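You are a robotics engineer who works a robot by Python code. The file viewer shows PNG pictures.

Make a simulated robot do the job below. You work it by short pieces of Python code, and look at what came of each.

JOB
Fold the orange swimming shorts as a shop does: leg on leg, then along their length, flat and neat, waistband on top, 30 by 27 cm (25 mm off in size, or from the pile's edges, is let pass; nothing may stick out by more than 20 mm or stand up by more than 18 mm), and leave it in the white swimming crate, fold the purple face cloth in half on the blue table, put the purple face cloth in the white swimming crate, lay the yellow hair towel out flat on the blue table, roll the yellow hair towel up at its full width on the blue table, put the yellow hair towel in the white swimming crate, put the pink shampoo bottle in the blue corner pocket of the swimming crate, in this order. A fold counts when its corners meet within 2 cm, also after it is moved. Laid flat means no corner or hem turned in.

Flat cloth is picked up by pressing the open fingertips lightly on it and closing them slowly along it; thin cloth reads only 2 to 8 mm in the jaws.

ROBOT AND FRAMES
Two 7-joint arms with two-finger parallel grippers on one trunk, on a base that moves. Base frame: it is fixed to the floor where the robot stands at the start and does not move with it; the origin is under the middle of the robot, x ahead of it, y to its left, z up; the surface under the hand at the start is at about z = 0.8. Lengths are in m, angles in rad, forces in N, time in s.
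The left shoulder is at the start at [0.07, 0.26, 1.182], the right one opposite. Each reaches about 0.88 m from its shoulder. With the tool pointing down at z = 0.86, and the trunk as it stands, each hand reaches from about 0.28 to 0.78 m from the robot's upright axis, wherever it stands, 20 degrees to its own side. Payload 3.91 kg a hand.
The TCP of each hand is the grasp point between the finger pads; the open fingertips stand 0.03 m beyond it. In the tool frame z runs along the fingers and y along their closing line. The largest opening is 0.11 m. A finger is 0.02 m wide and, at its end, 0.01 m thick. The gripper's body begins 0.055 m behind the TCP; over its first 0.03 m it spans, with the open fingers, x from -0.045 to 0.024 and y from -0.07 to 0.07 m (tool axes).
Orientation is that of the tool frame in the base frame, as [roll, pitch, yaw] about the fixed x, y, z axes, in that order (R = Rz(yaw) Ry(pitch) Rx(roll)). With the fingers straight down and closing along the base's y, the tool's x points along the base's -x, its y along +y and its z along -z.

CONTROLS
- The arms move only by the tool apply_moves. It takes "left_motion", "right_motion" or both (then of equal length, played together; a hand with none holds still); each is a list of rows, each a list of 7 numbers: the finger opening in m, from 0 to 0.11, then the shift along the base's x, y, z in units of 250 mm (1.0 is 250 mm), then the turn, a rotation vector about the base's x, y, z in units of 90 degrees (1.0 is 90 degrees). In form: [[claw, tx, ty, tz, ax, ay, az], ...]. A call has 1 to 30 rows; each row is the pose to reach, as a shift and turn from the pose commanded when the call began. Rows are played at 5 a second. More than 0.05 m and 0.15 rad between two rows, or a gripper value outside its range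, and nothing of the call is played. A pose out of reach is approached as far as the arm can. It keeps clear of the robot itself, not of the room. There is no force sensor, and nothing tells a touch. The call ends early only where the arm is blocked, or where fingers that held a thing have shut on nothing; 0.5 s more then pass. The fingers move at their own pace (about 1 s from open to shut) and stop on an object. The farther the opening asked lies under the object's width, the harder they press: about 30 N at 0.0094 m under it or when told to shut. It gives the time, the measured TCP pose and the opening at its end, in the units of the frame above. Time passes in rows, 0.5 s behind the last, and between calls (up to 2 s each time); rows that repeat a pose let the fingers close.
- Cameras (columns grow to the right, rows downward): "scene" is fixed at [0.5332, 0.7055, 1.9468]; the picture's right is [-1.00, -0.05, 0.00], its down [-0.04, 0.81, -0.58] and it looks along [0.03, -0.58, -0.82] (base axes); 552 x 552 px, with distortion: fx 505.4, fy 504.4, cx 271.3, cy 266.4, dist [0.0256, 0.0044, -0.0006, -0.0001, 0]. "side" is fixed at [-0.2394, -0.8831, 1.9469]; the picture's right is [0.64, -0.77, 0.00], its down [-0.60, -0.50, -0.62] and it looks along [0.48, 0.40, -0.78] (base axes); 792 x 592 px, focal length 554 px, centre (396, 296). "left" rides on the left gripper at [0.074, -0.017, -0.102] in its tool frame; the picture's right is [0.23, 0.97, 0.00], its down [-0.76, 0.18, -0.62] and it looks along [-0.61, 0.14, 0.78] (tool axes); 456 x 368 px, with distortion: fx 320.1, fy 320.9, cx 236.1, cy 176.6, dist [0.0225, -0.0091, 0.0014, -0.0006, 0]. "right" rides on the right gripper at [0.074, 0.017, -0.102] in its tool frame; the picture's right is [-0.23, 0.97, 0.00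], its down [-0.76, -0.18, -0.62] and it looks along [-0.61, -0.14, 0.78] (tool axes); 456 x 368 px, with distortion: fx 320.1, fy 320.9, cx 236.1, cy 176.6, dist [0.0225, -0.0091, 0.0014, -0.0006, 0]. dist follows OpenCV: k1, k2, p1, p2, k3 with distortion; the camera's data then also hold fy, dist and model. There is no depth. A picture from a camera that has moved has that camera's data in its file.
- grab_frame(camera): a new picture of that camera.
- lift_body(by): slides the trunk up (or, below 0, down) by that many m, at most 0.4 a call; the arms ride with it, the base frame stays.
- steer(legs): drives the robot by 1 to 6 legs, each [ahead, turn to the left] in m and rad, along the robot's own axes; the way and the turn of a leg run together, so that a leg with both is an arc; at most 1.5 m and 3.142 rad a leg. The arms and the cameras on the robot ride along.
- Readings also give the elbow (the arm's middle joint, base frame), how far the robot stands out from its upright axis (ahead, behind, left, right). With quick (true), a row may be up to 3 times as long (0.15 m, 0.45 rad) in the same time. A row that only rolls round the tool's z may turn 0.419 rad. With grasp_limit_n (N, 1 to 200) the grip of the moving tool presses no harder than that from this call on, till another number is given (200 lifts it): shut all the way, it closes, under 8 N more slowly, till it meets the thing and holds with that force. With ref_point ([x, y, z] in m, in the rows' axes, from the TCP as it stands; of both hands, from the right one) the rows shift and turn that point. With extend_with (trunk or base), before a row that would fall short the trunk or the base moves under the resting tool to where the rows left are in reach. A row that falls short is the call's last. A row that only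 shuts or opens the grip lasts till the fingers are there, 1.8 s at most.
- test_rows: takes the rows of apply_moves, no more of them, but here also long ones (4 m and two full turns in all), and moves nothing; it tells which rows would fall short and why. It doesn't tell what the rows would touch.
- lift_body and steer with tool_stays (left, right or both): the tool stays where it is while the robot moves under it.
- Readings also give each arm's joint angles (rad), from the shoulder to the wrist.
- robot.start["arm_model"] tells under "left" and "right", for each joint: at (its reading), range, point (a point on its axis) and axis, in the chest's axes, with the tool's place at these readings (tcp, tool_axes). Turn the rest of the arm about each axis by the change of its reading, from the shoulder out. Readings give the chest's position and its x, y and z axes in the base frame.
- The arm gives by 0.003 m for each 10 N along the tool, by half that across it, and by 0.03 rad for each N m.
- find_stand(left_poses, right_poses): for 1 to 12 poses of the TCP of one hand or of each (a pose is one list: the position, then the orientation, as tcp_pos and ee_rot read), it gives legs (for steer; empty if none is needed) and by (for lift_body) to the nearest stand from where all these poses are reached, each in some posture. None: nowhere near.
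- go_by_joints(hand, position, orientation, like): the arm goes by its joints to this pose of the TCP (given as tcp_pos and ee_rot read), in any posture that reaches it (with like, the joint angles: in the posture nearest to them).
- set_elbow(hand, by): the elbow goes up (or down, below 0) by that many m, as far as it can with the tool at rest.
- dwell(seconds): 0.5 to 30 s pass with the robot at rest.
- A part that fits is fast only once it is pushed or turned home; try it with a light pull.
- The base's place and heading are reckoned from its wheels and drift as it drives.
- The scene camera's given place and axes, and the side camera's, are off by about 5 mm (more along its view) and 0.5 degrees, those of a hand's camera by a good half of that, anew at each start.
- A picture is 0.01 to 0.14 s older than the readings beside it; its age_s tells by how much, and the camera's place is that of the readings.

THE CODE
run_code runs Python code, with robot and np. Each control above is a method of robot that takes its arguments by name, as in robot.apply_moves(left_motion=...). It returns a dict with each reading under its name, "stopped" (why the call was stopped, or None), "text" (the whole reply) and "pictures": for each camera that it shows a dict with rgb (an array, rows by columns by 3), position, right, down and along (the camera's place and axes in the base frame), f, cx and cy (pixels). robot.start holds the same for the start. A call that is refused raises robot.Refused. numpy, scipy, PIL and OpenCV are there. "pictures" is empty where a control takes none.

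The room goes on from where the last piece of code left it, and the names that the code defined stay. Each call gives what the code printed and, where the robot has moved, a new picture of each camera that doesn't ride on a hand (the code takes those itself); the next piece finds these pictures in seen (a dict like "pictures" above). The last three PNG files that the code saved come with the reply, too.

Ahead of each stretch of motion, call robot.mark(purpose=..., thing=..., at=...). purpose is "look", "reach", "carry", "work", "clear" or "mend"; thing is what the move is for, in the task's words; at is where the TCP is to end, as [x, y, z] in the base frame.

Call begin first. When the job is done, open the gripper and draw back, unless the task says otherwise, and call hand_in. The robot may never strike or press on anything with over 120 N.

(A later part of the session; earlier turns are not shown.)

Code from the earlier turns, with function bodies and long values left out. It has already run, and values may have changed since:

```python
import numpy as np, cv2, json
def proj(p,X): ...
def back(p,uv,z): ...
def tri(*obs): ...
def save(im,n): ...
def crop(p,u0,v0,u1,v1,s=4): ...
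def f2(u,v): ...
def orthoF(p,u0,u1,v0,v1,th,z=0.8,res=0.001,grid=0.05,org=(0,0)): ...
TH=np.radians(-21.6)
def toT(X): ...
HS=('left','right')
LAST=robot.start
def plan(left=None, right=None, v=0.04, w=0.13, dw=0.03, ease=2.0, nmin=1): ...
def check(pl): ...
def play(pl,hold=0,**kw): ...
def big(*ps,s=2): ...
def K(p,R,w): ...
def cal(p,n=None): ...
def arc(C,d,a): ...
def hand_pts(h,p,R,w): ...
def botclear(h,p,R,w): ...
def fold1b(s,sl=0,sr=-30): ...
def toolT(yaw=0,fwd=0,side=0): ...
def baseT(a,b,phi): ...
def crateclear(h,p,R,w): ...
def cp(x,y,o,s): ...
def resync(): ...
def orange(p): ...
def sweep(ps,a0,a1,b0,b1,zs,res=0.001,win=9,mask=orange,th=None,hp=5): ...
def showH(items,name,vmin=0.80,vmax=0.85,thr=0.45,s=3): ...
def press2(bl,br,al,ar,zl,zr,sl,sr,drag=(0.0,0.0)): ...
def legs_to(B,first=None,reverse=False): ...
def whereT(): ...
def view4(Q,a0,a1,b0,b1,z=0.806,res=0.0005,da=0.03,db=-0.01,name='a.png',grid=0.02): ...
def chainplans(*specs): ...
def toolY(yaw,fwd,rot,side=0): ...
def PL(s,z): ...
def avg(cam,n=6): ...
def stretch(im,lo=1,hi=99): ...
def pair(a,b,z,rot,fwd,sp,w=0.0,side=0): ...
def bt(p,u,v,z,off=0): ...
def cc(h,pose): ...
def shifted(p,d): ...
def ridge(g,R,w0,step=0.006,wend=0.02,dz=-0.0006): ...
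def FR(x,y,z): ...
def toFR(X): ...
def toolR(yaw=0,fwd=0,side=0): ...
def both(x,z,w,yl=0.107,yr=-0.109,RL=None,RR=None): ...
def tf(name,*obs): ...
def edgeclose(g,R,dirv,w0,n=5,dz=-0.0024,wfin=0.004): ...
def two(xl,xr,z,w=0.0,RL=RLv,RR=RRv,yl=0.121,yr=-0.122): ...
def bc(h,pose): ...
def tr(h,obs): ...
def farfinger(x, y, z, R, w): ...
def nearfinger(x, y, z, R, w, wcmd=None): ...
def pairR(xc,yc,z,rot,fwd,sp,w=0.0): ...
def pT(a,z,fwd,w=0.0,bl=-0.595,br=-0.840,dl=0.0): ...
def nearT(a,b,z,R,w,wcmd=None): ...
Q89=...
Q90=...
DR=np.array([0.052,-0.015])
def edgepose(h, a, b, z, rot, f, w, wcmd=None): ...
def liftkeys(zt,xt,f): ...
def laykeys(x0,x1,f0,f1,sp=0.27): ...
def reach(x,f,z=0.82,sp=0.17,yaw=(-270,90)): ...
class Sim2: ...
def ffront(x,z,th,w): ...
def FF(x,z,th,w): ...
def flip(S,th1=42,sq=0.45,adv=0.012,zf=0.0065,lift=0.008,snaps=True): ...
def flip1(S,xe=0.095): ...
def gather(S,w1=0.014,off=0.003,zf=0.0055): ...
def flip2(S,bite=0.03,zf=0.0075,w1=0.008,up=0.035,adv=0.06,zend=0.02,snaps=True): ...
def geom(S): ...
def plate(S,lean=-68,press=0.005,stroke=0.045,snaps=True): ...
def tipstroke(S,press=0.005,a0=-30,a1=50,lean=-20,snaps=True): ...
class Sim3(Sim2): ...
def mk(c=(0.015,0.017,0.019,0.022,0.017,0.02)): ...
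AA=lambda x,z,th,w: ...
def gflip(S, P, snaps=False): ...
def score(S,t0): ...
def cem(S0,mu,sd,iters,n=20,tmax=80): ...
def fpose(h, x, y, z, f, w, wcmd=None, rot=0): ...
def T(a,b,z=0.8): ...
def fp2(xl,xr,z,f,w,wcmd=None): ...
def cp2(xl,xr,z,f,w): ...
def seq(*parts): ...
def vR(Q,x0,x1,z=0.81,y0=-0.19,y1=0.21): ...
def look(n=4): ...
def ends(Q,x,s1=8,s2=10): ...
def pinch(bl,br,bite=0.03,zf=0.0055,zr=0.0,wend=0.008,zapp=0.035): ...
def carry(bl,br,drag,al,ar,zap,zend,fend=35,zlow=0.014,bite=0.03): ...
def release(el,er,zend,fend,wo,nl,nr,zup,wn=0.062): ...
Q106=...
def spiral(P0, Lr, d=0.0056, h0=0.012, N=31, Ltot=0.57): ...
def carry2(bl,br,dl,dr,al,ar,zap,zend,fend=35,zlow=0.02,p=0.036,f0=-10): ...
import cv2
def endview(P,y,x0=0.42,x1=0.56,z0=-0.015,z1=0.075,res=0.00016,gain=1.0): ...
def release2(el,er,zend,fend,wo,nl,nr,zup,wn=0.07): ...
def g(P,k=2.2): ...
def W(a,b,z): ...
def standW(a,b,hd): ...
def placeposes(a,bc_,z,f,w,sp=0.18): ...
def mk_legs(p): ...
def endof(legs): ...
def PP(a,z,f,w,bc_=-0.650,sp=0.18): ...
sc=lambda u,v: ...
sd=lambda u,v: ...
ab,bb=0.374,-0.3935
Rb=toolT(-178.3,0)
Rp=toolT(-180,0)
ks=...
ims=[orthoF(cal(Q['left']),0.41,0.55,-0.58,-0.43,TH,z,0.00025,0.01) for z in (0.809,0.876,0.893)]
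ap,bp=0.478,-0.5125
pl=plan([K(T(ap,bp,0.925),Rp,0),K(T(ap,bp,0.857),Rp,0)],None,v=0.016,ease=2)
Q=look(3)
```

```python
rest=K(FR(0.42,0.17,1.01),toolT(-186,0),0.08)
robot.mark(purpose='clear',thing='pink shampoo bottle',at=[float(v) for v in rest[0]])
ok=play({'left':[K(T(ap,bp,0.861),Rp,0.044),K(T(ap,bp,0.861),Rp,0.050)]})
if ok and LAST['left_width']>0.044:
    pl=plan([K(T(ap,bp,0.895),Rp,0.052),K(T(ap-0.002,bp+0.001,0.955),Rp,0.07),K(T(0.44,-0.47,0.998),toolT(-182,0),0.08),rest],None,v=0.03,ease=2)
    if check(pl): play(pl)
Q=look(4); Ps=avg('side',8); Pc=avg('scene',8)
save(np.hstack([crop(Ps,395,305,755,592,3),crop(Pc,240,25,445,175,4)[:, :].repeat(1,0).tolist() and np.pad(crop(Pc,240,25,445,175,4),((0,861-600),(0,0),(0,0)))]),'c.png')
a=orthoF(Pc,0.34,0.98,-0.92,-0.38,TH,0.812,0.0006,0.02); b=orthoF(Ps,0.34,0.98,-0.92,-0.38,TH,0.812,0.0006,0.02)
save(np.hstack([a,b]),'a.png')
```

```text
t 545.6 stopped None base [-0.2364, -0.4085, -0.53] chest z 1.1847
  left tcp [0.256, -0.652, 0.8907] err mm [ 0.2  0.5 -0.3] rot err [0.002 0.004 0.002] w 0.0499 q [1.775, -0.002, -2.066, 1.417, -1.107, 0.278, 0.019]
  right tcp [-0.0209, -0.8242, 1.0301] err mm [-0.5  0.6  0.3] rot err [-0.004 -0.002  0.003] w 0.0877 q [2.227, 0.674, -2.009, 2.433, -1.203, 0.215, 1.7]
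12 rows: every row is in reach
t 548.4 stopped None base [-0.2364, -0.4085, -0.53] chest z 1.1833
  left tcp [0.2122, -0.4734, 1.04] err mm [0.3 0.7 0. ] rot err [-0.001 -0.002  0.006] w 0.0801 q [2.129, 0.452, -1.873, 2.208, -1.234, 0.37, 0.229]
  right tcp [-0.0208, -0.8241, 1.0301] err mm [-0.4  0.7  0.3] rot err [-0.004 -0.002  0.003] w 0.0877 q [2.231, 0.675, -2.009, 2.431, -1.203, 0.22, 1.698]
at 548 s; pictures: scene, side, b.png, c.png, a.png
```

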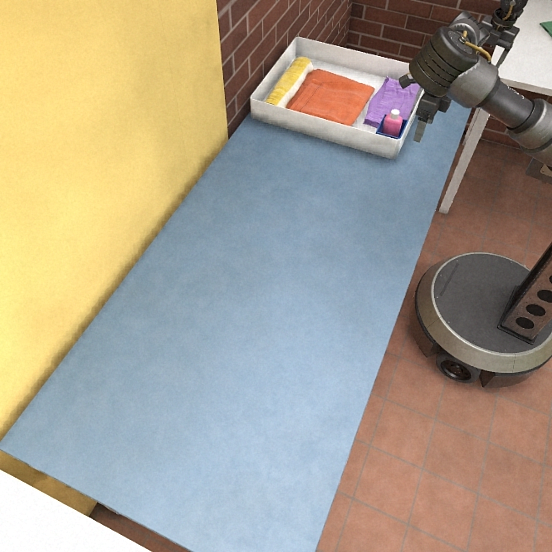

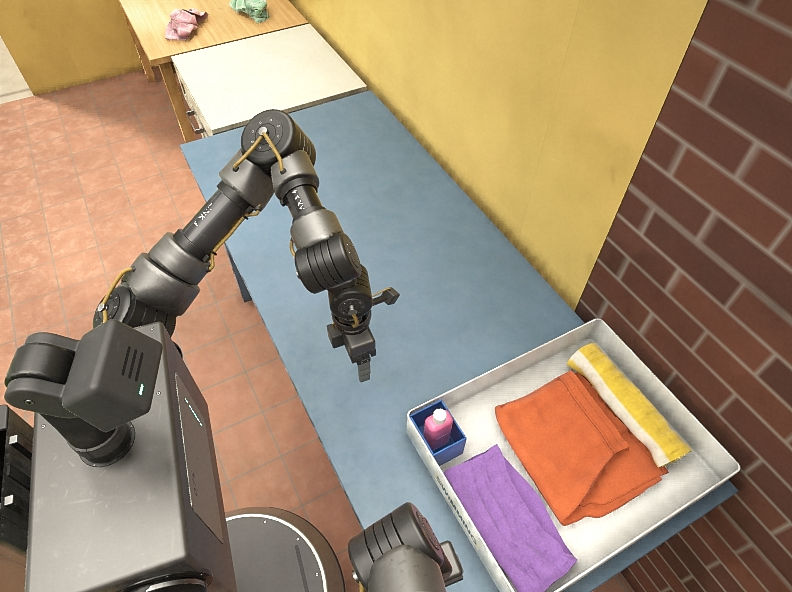

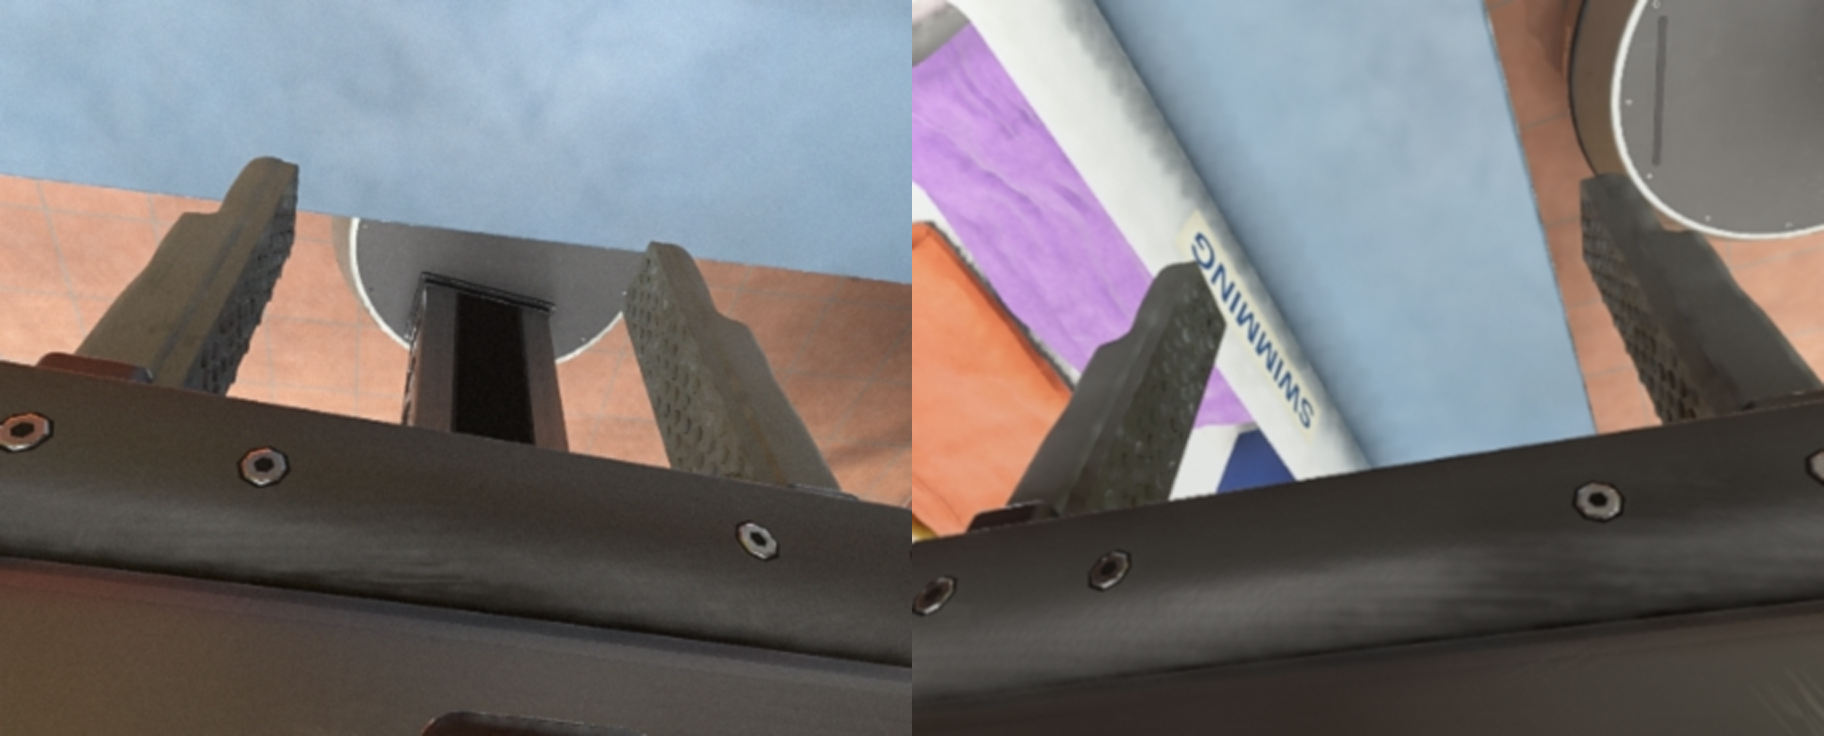

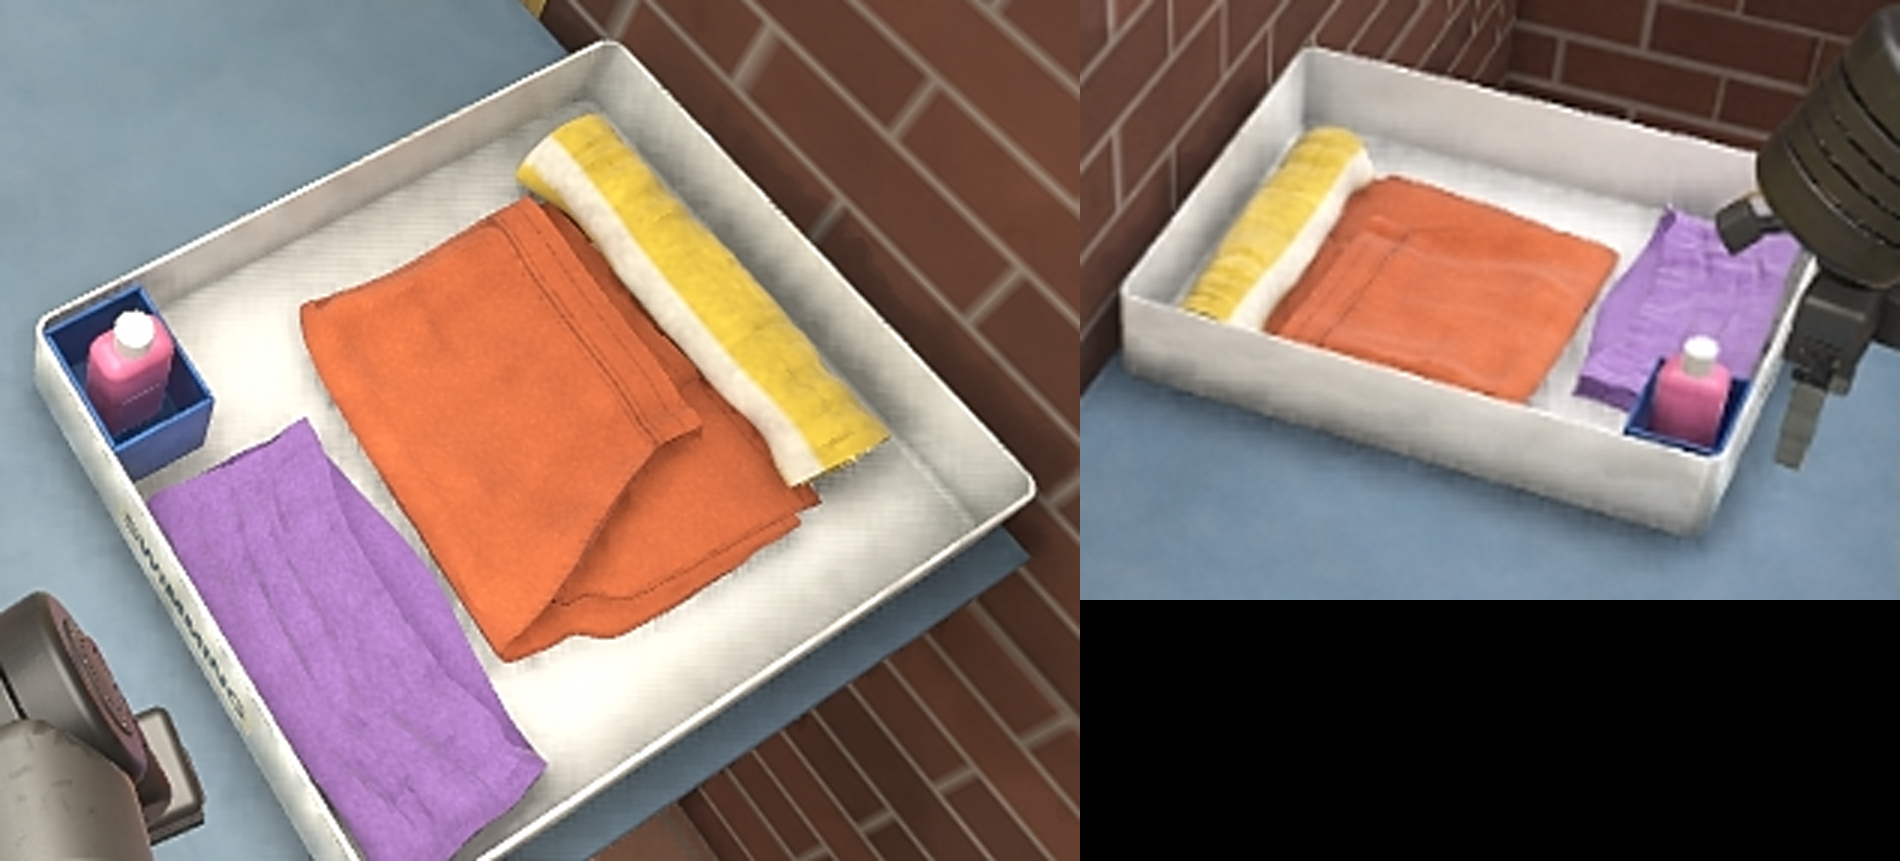

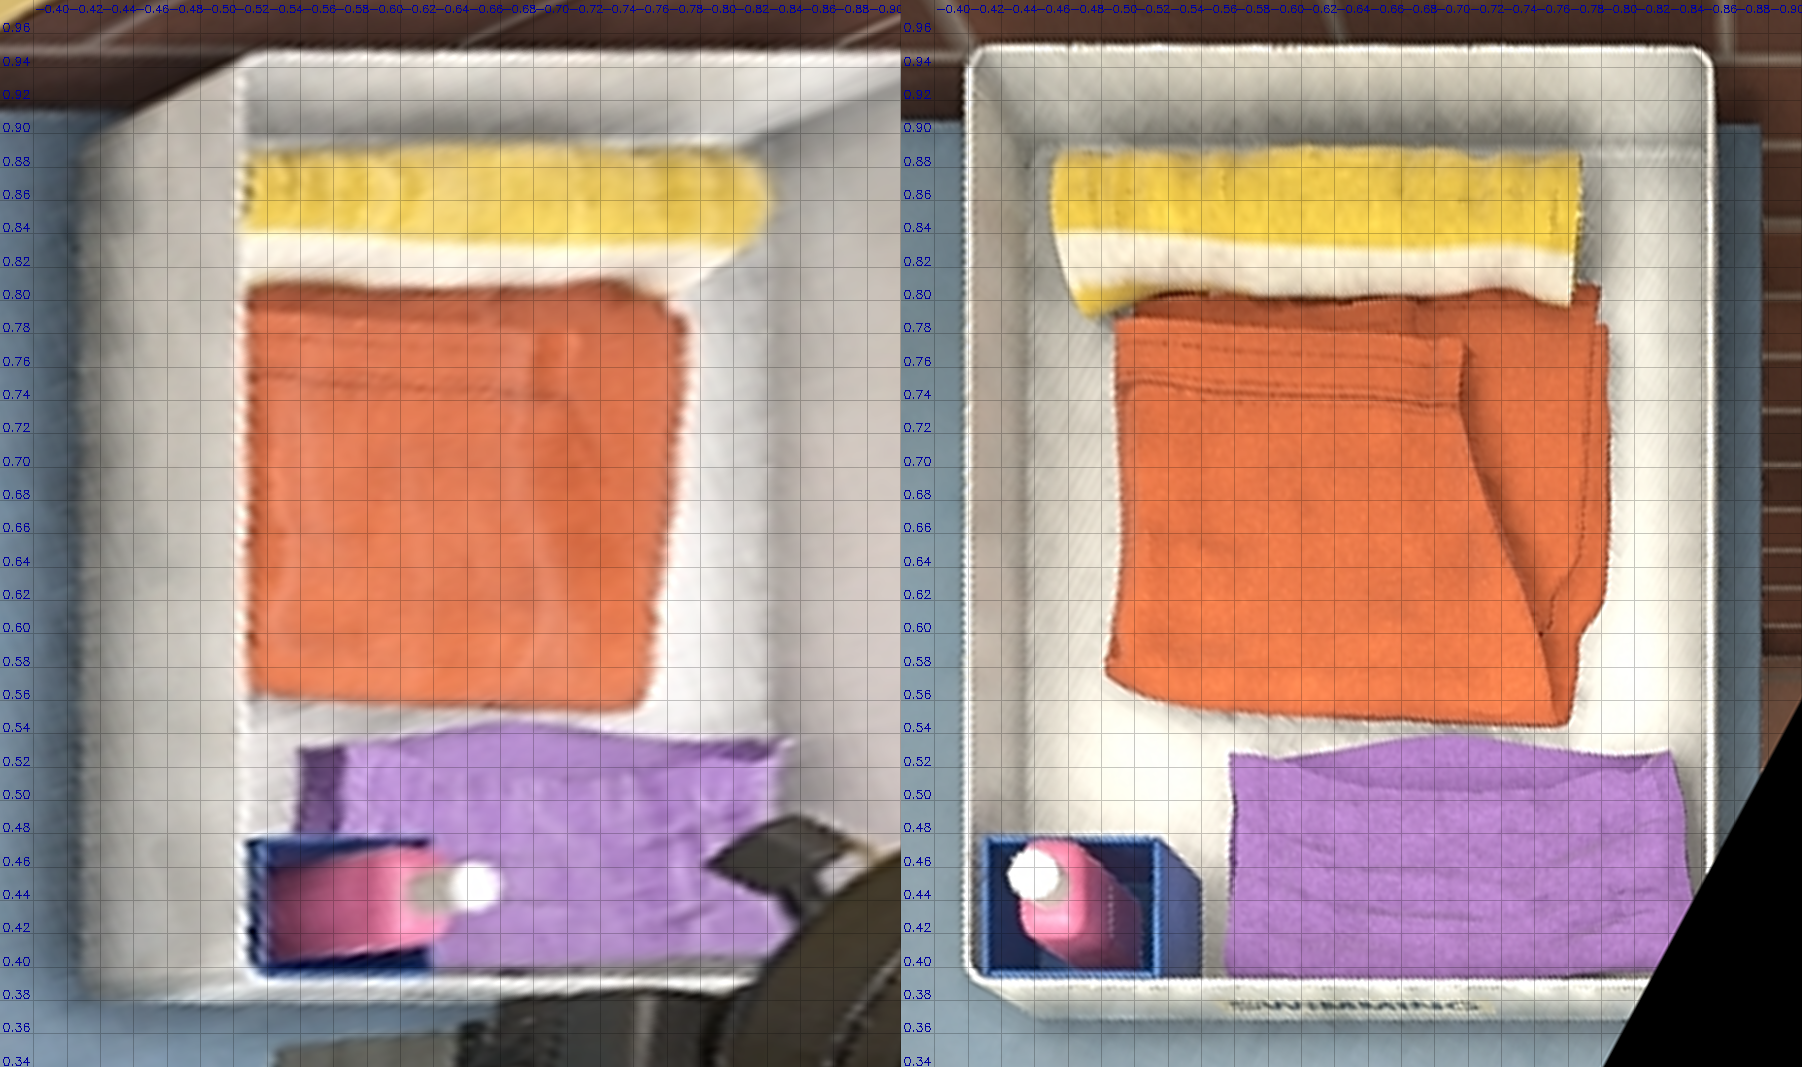

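```python
Ps=avg('side',16); Pc=avg('scene',16)
old_s,old_c=Q106['side'],Q106['scene']
top=np.hstack([crop(Pc,358,108,394,140,22),crop(Pc,370,70,406,102,22)])
bot=np.hstack([crop(Ps,478,432,514,464,22),crop(Ps,552,540,588,572,22)])
save(np.vstack([top,bot]),'a.png')
d=np.abs(np.asarray(Ps['rgb']).astype(float)/np.asarray(Ps['rgb'])[480:500,590:610].mean()-np.asarray(old_s['rgb']).astype(float)/np.asarray(old_s['rgb'])[480:500,590:610].mean()).mean(2)
save(cv2.resize(np.clip(d[305:592,395:755]*400,0,255).astype(np.uint8),None,fx=3,fy=3,interpolation=cv2.INTER_NEAREST)[...,None].repeat(3,2),'b.png')
```

```text
at 548 s; pictures: a.png, b.png
```

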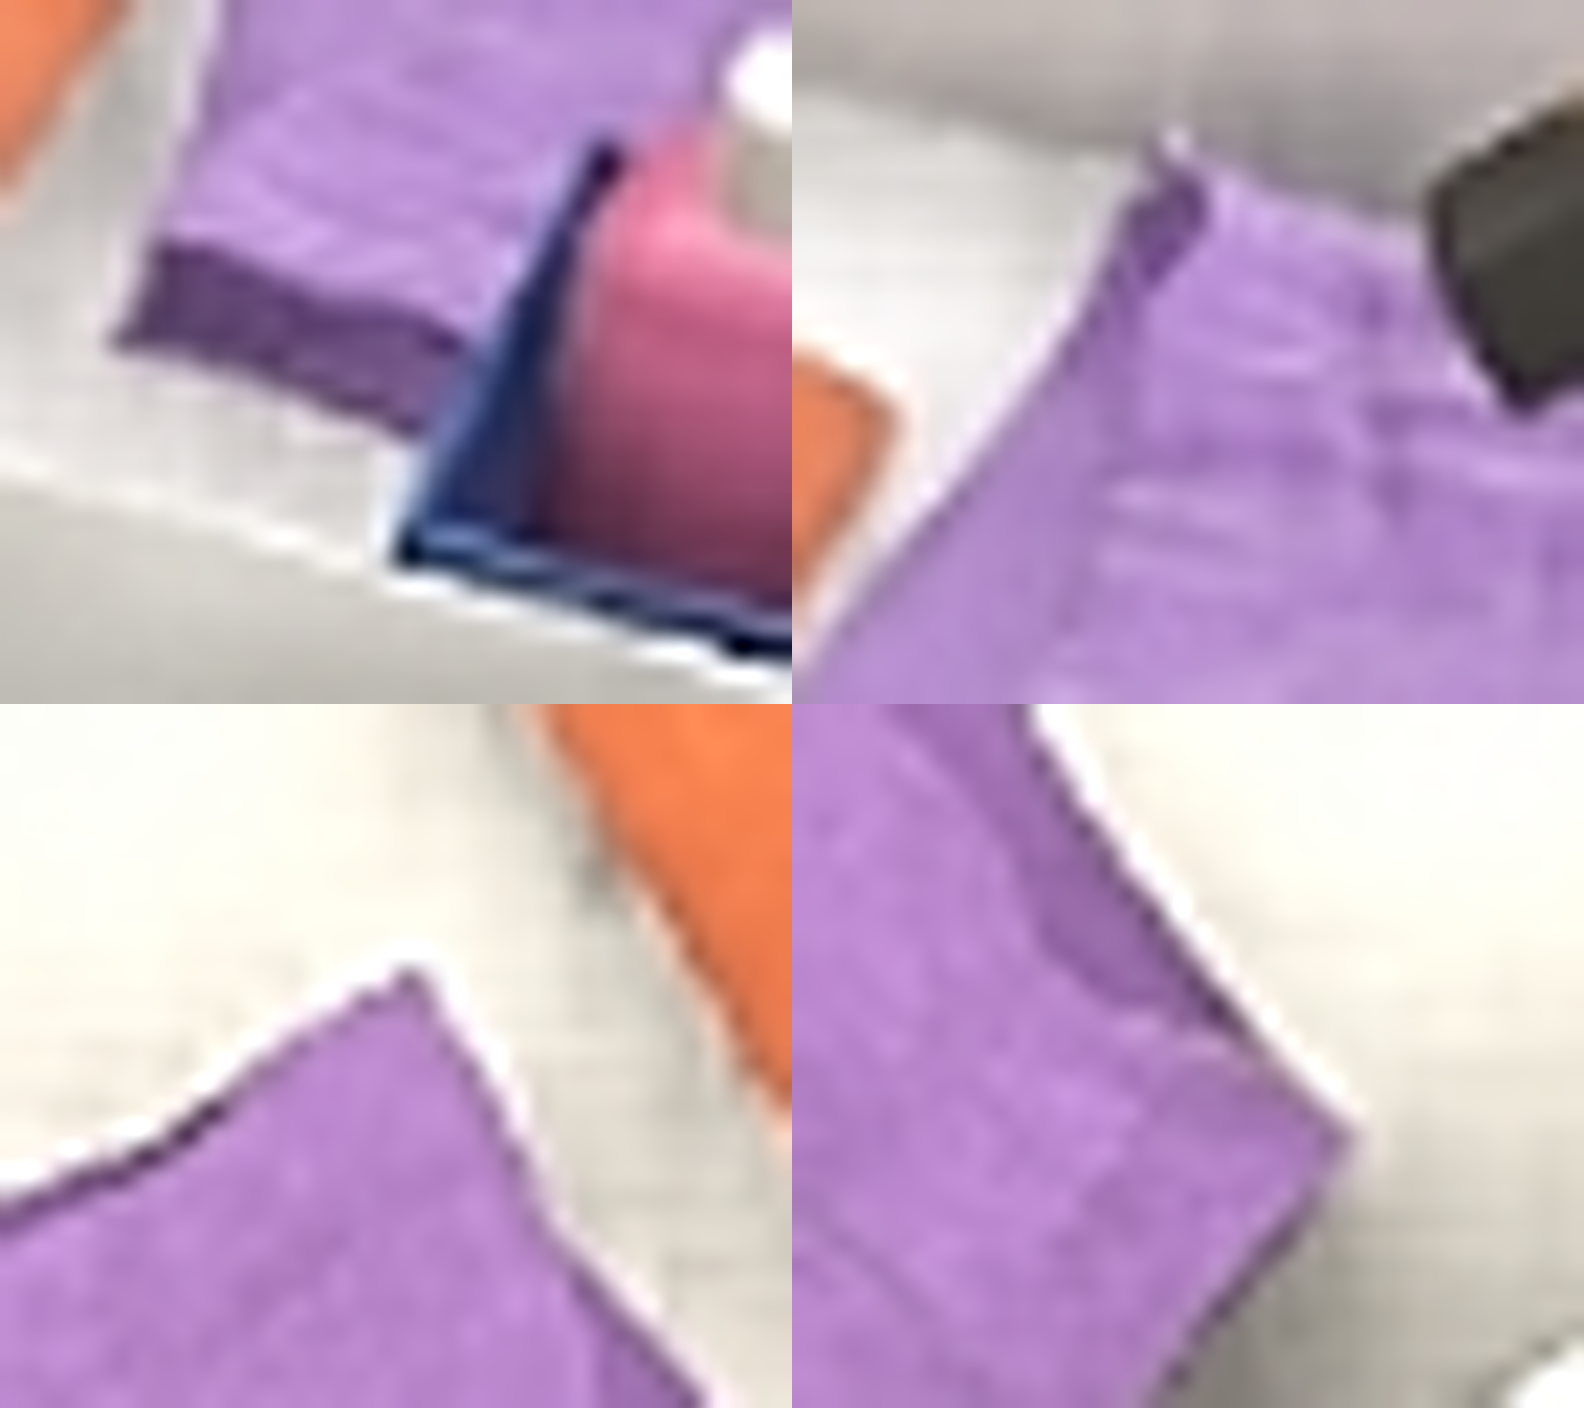

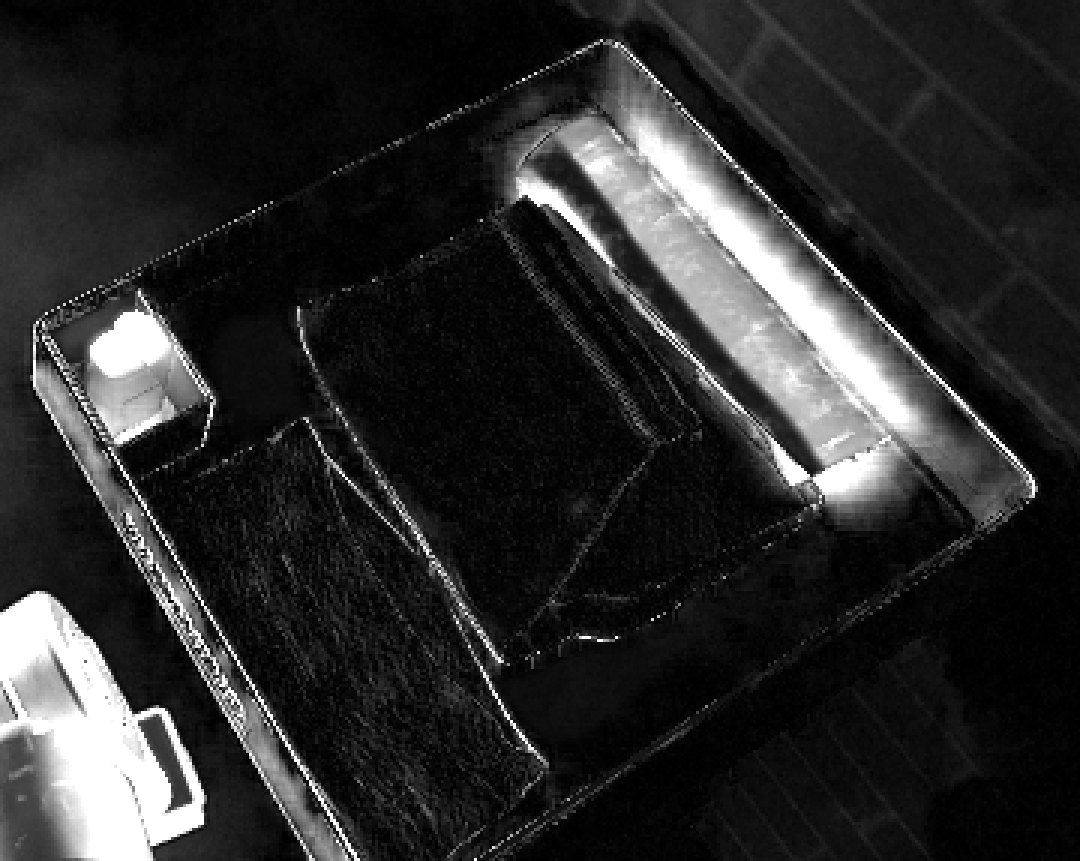

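```python
tiles=[]
for i in range(76,107):
    q=globals().get('Q%d'%i)
    if isinstance(q,dict) and 'scene' in q:
        t=crop(q['scene'],358,108,390,136,7).copy(); cv2.putText(t,str(i)+' '+''.join(k[0] for k in q if k in HS),(2,14),0,0.5,(0,0,0),1); tiles.append(t)
t=crop(Pc,358,108,390,136,7).copy(); cv2.putText(t,'now',(2,14),0,0.5,(0,0,0),1); tiles.append(t)
while len(tiles)%8: tiles.append(np.zeros_like(t))
save(np.vstack([np.hstack(tiles[i:i+8]) for i in range(0,len(tiles),8)]),'a.png')
```

```text
at 548 s; pictures: a.png
```

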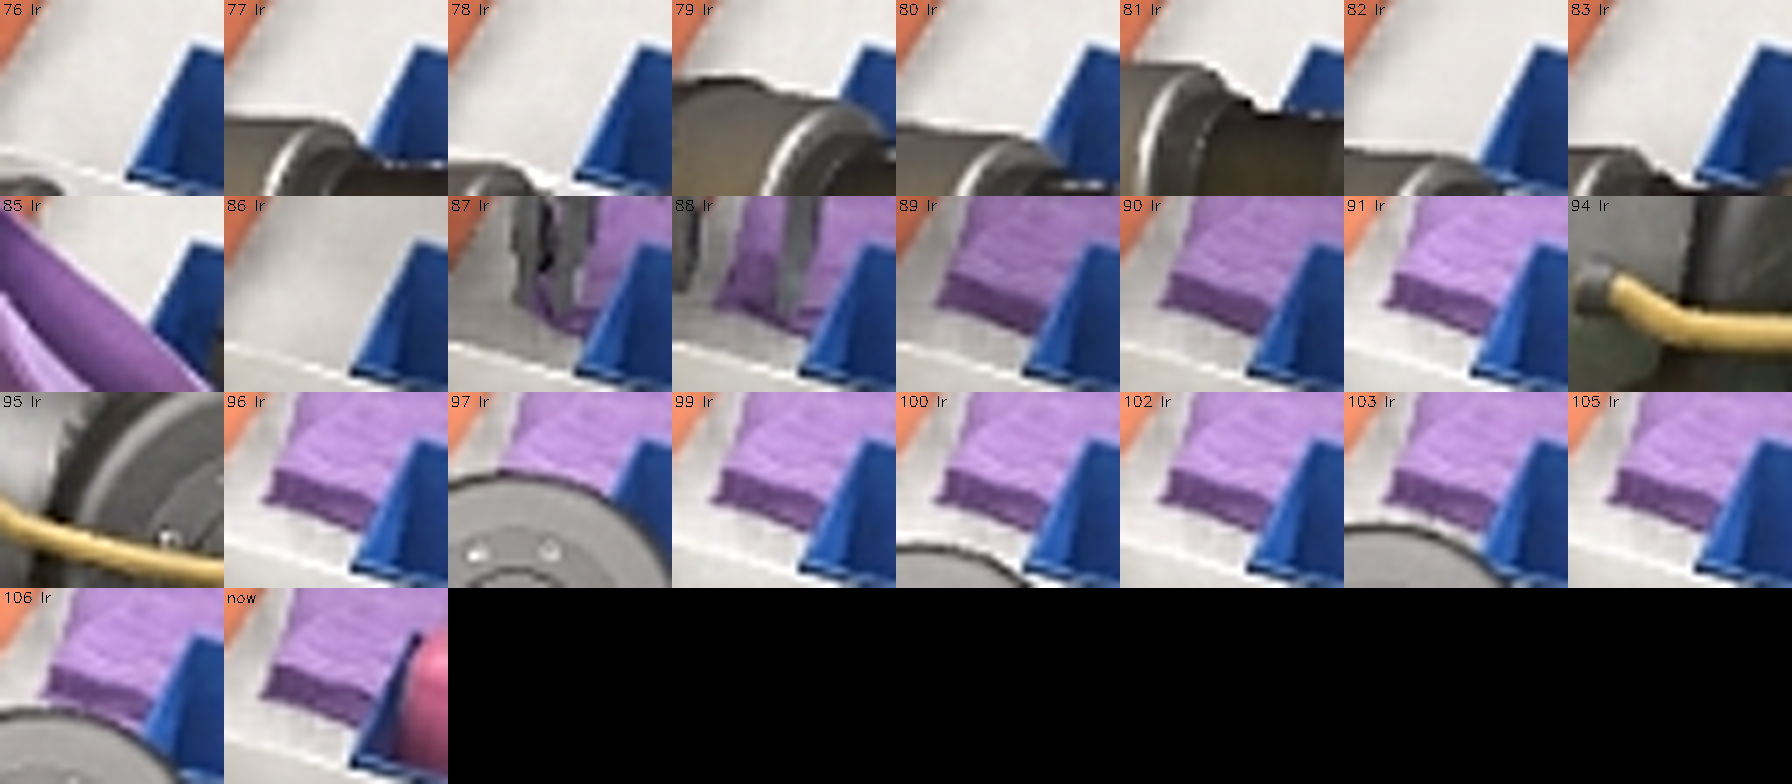

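```python
save(big(Q89['left'],Q89['right']),'a.png'); save(big(Q90['left'],Q90['right']),'b.png')
for q in (Q89,Q90):
    for c in HS: print(c,toT(np.array(q[c]['position'])))
```

```text
left [ 0.558 -0.649  1.032]
right [ 0.523 -0.873  1.033]
left [ 0.529 -0.633  1.124]
right [ 0.477 -0.931  1.121]
at 548 s; pictures: a.png, b.png
```

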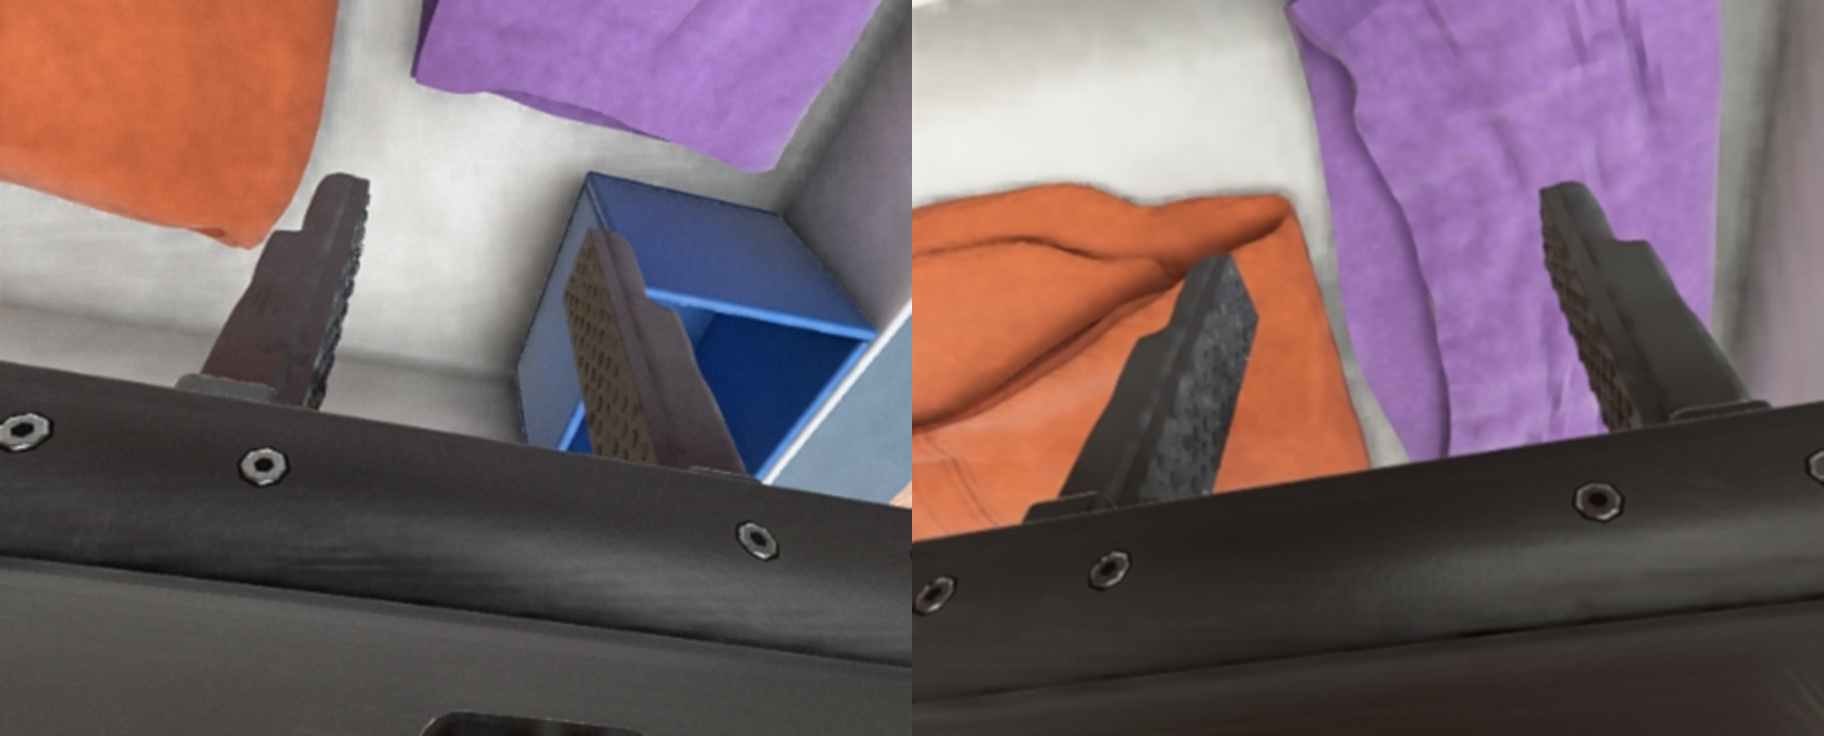

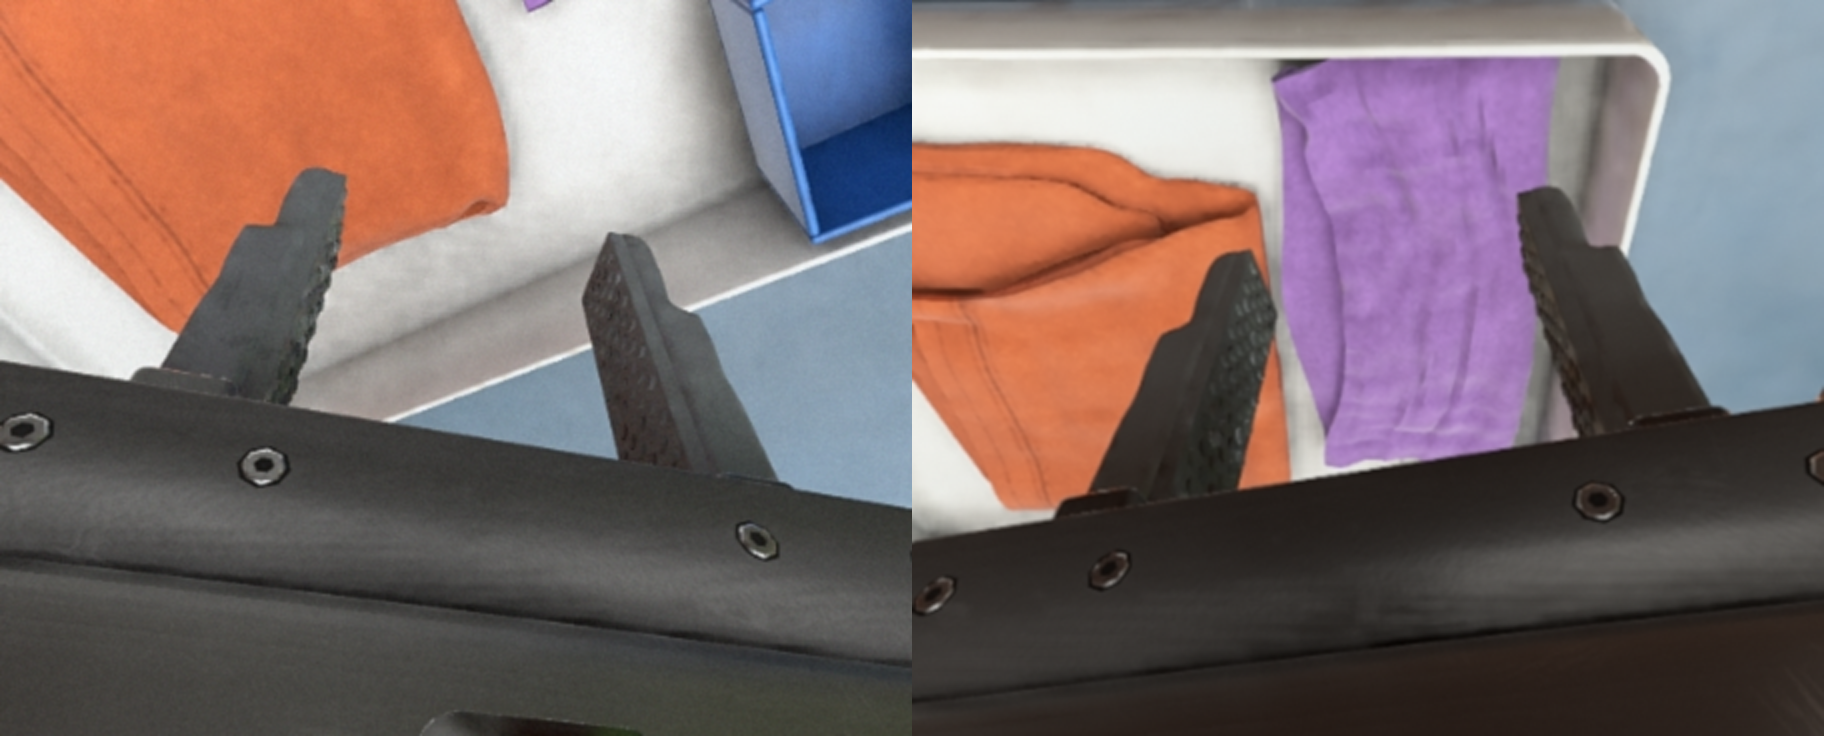

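```python
A=cal(Q89['left']); B1=cal(Q90['left']); B2=cal(Q90['right'])
save(np.hstack([crop(A,195,24,227,56,18),crop(B1,250,0,282,32,18),crop(B2,192,215,224,247,18)]),'a.png')
top,e=tri((A,f2(418,84)),(B1,f2(527,13)),(B2,f2(1325-912,466))); print('top',toT(top).round(4),np.round(e,4))
for z in (0.807,0.809,0.811):
    b_=back(A,f2(412,77),z); print(z,toT(b_).round(4),'gap mm',round(np.linalg.norm(top-b_)*1000,1))
sp=lambda u,v:(358+u/22-0.5,108+v/22-0.5)
# relative size in the scene picture of that displacement
b_=back(A,f2(412,77),0.809); o=T(-0.024,0.004,0)-T(0,0,0)
print('scene px predicted',(proj(Pc,top+o)-proj(Pc,b_+o)).round(2),'seen',np.round(np.array(sp(160,243))-sp(118,342),2))
```

```text
top [ 0.553 -0.585  0.826] [0.    0.002 0.001]
0.807 [ 0.554 -0.582  0.807] gap mm 19.3
0.809 [ 0.554 -0.582  0.809] gap mm 17.2
0.811 [ 0.554 -0.583  0.811] gap mm 15.2
scene px predicted [ 1.48 -4.41] seen [ 1.91 -4.5 ]
at 548 s; pictures: a.png
```

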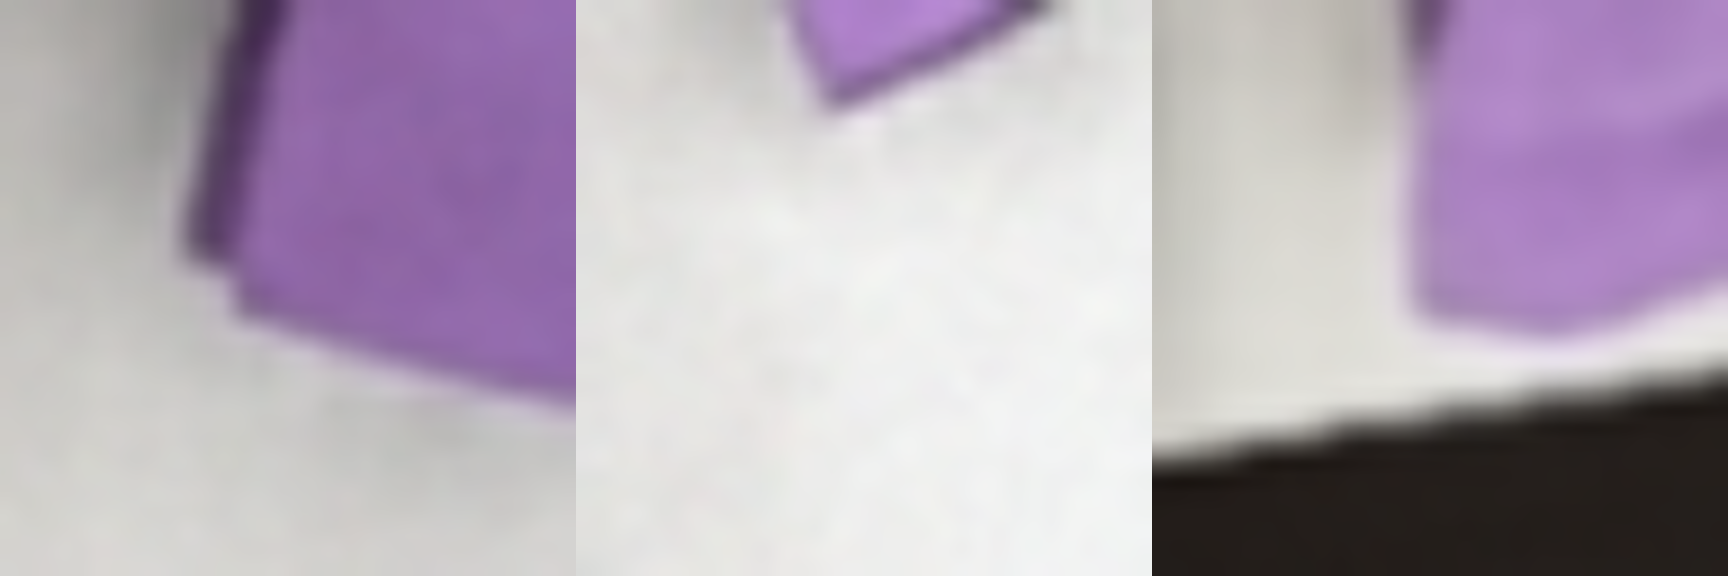

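Request:
hand_in()

```text
Handed in.
```

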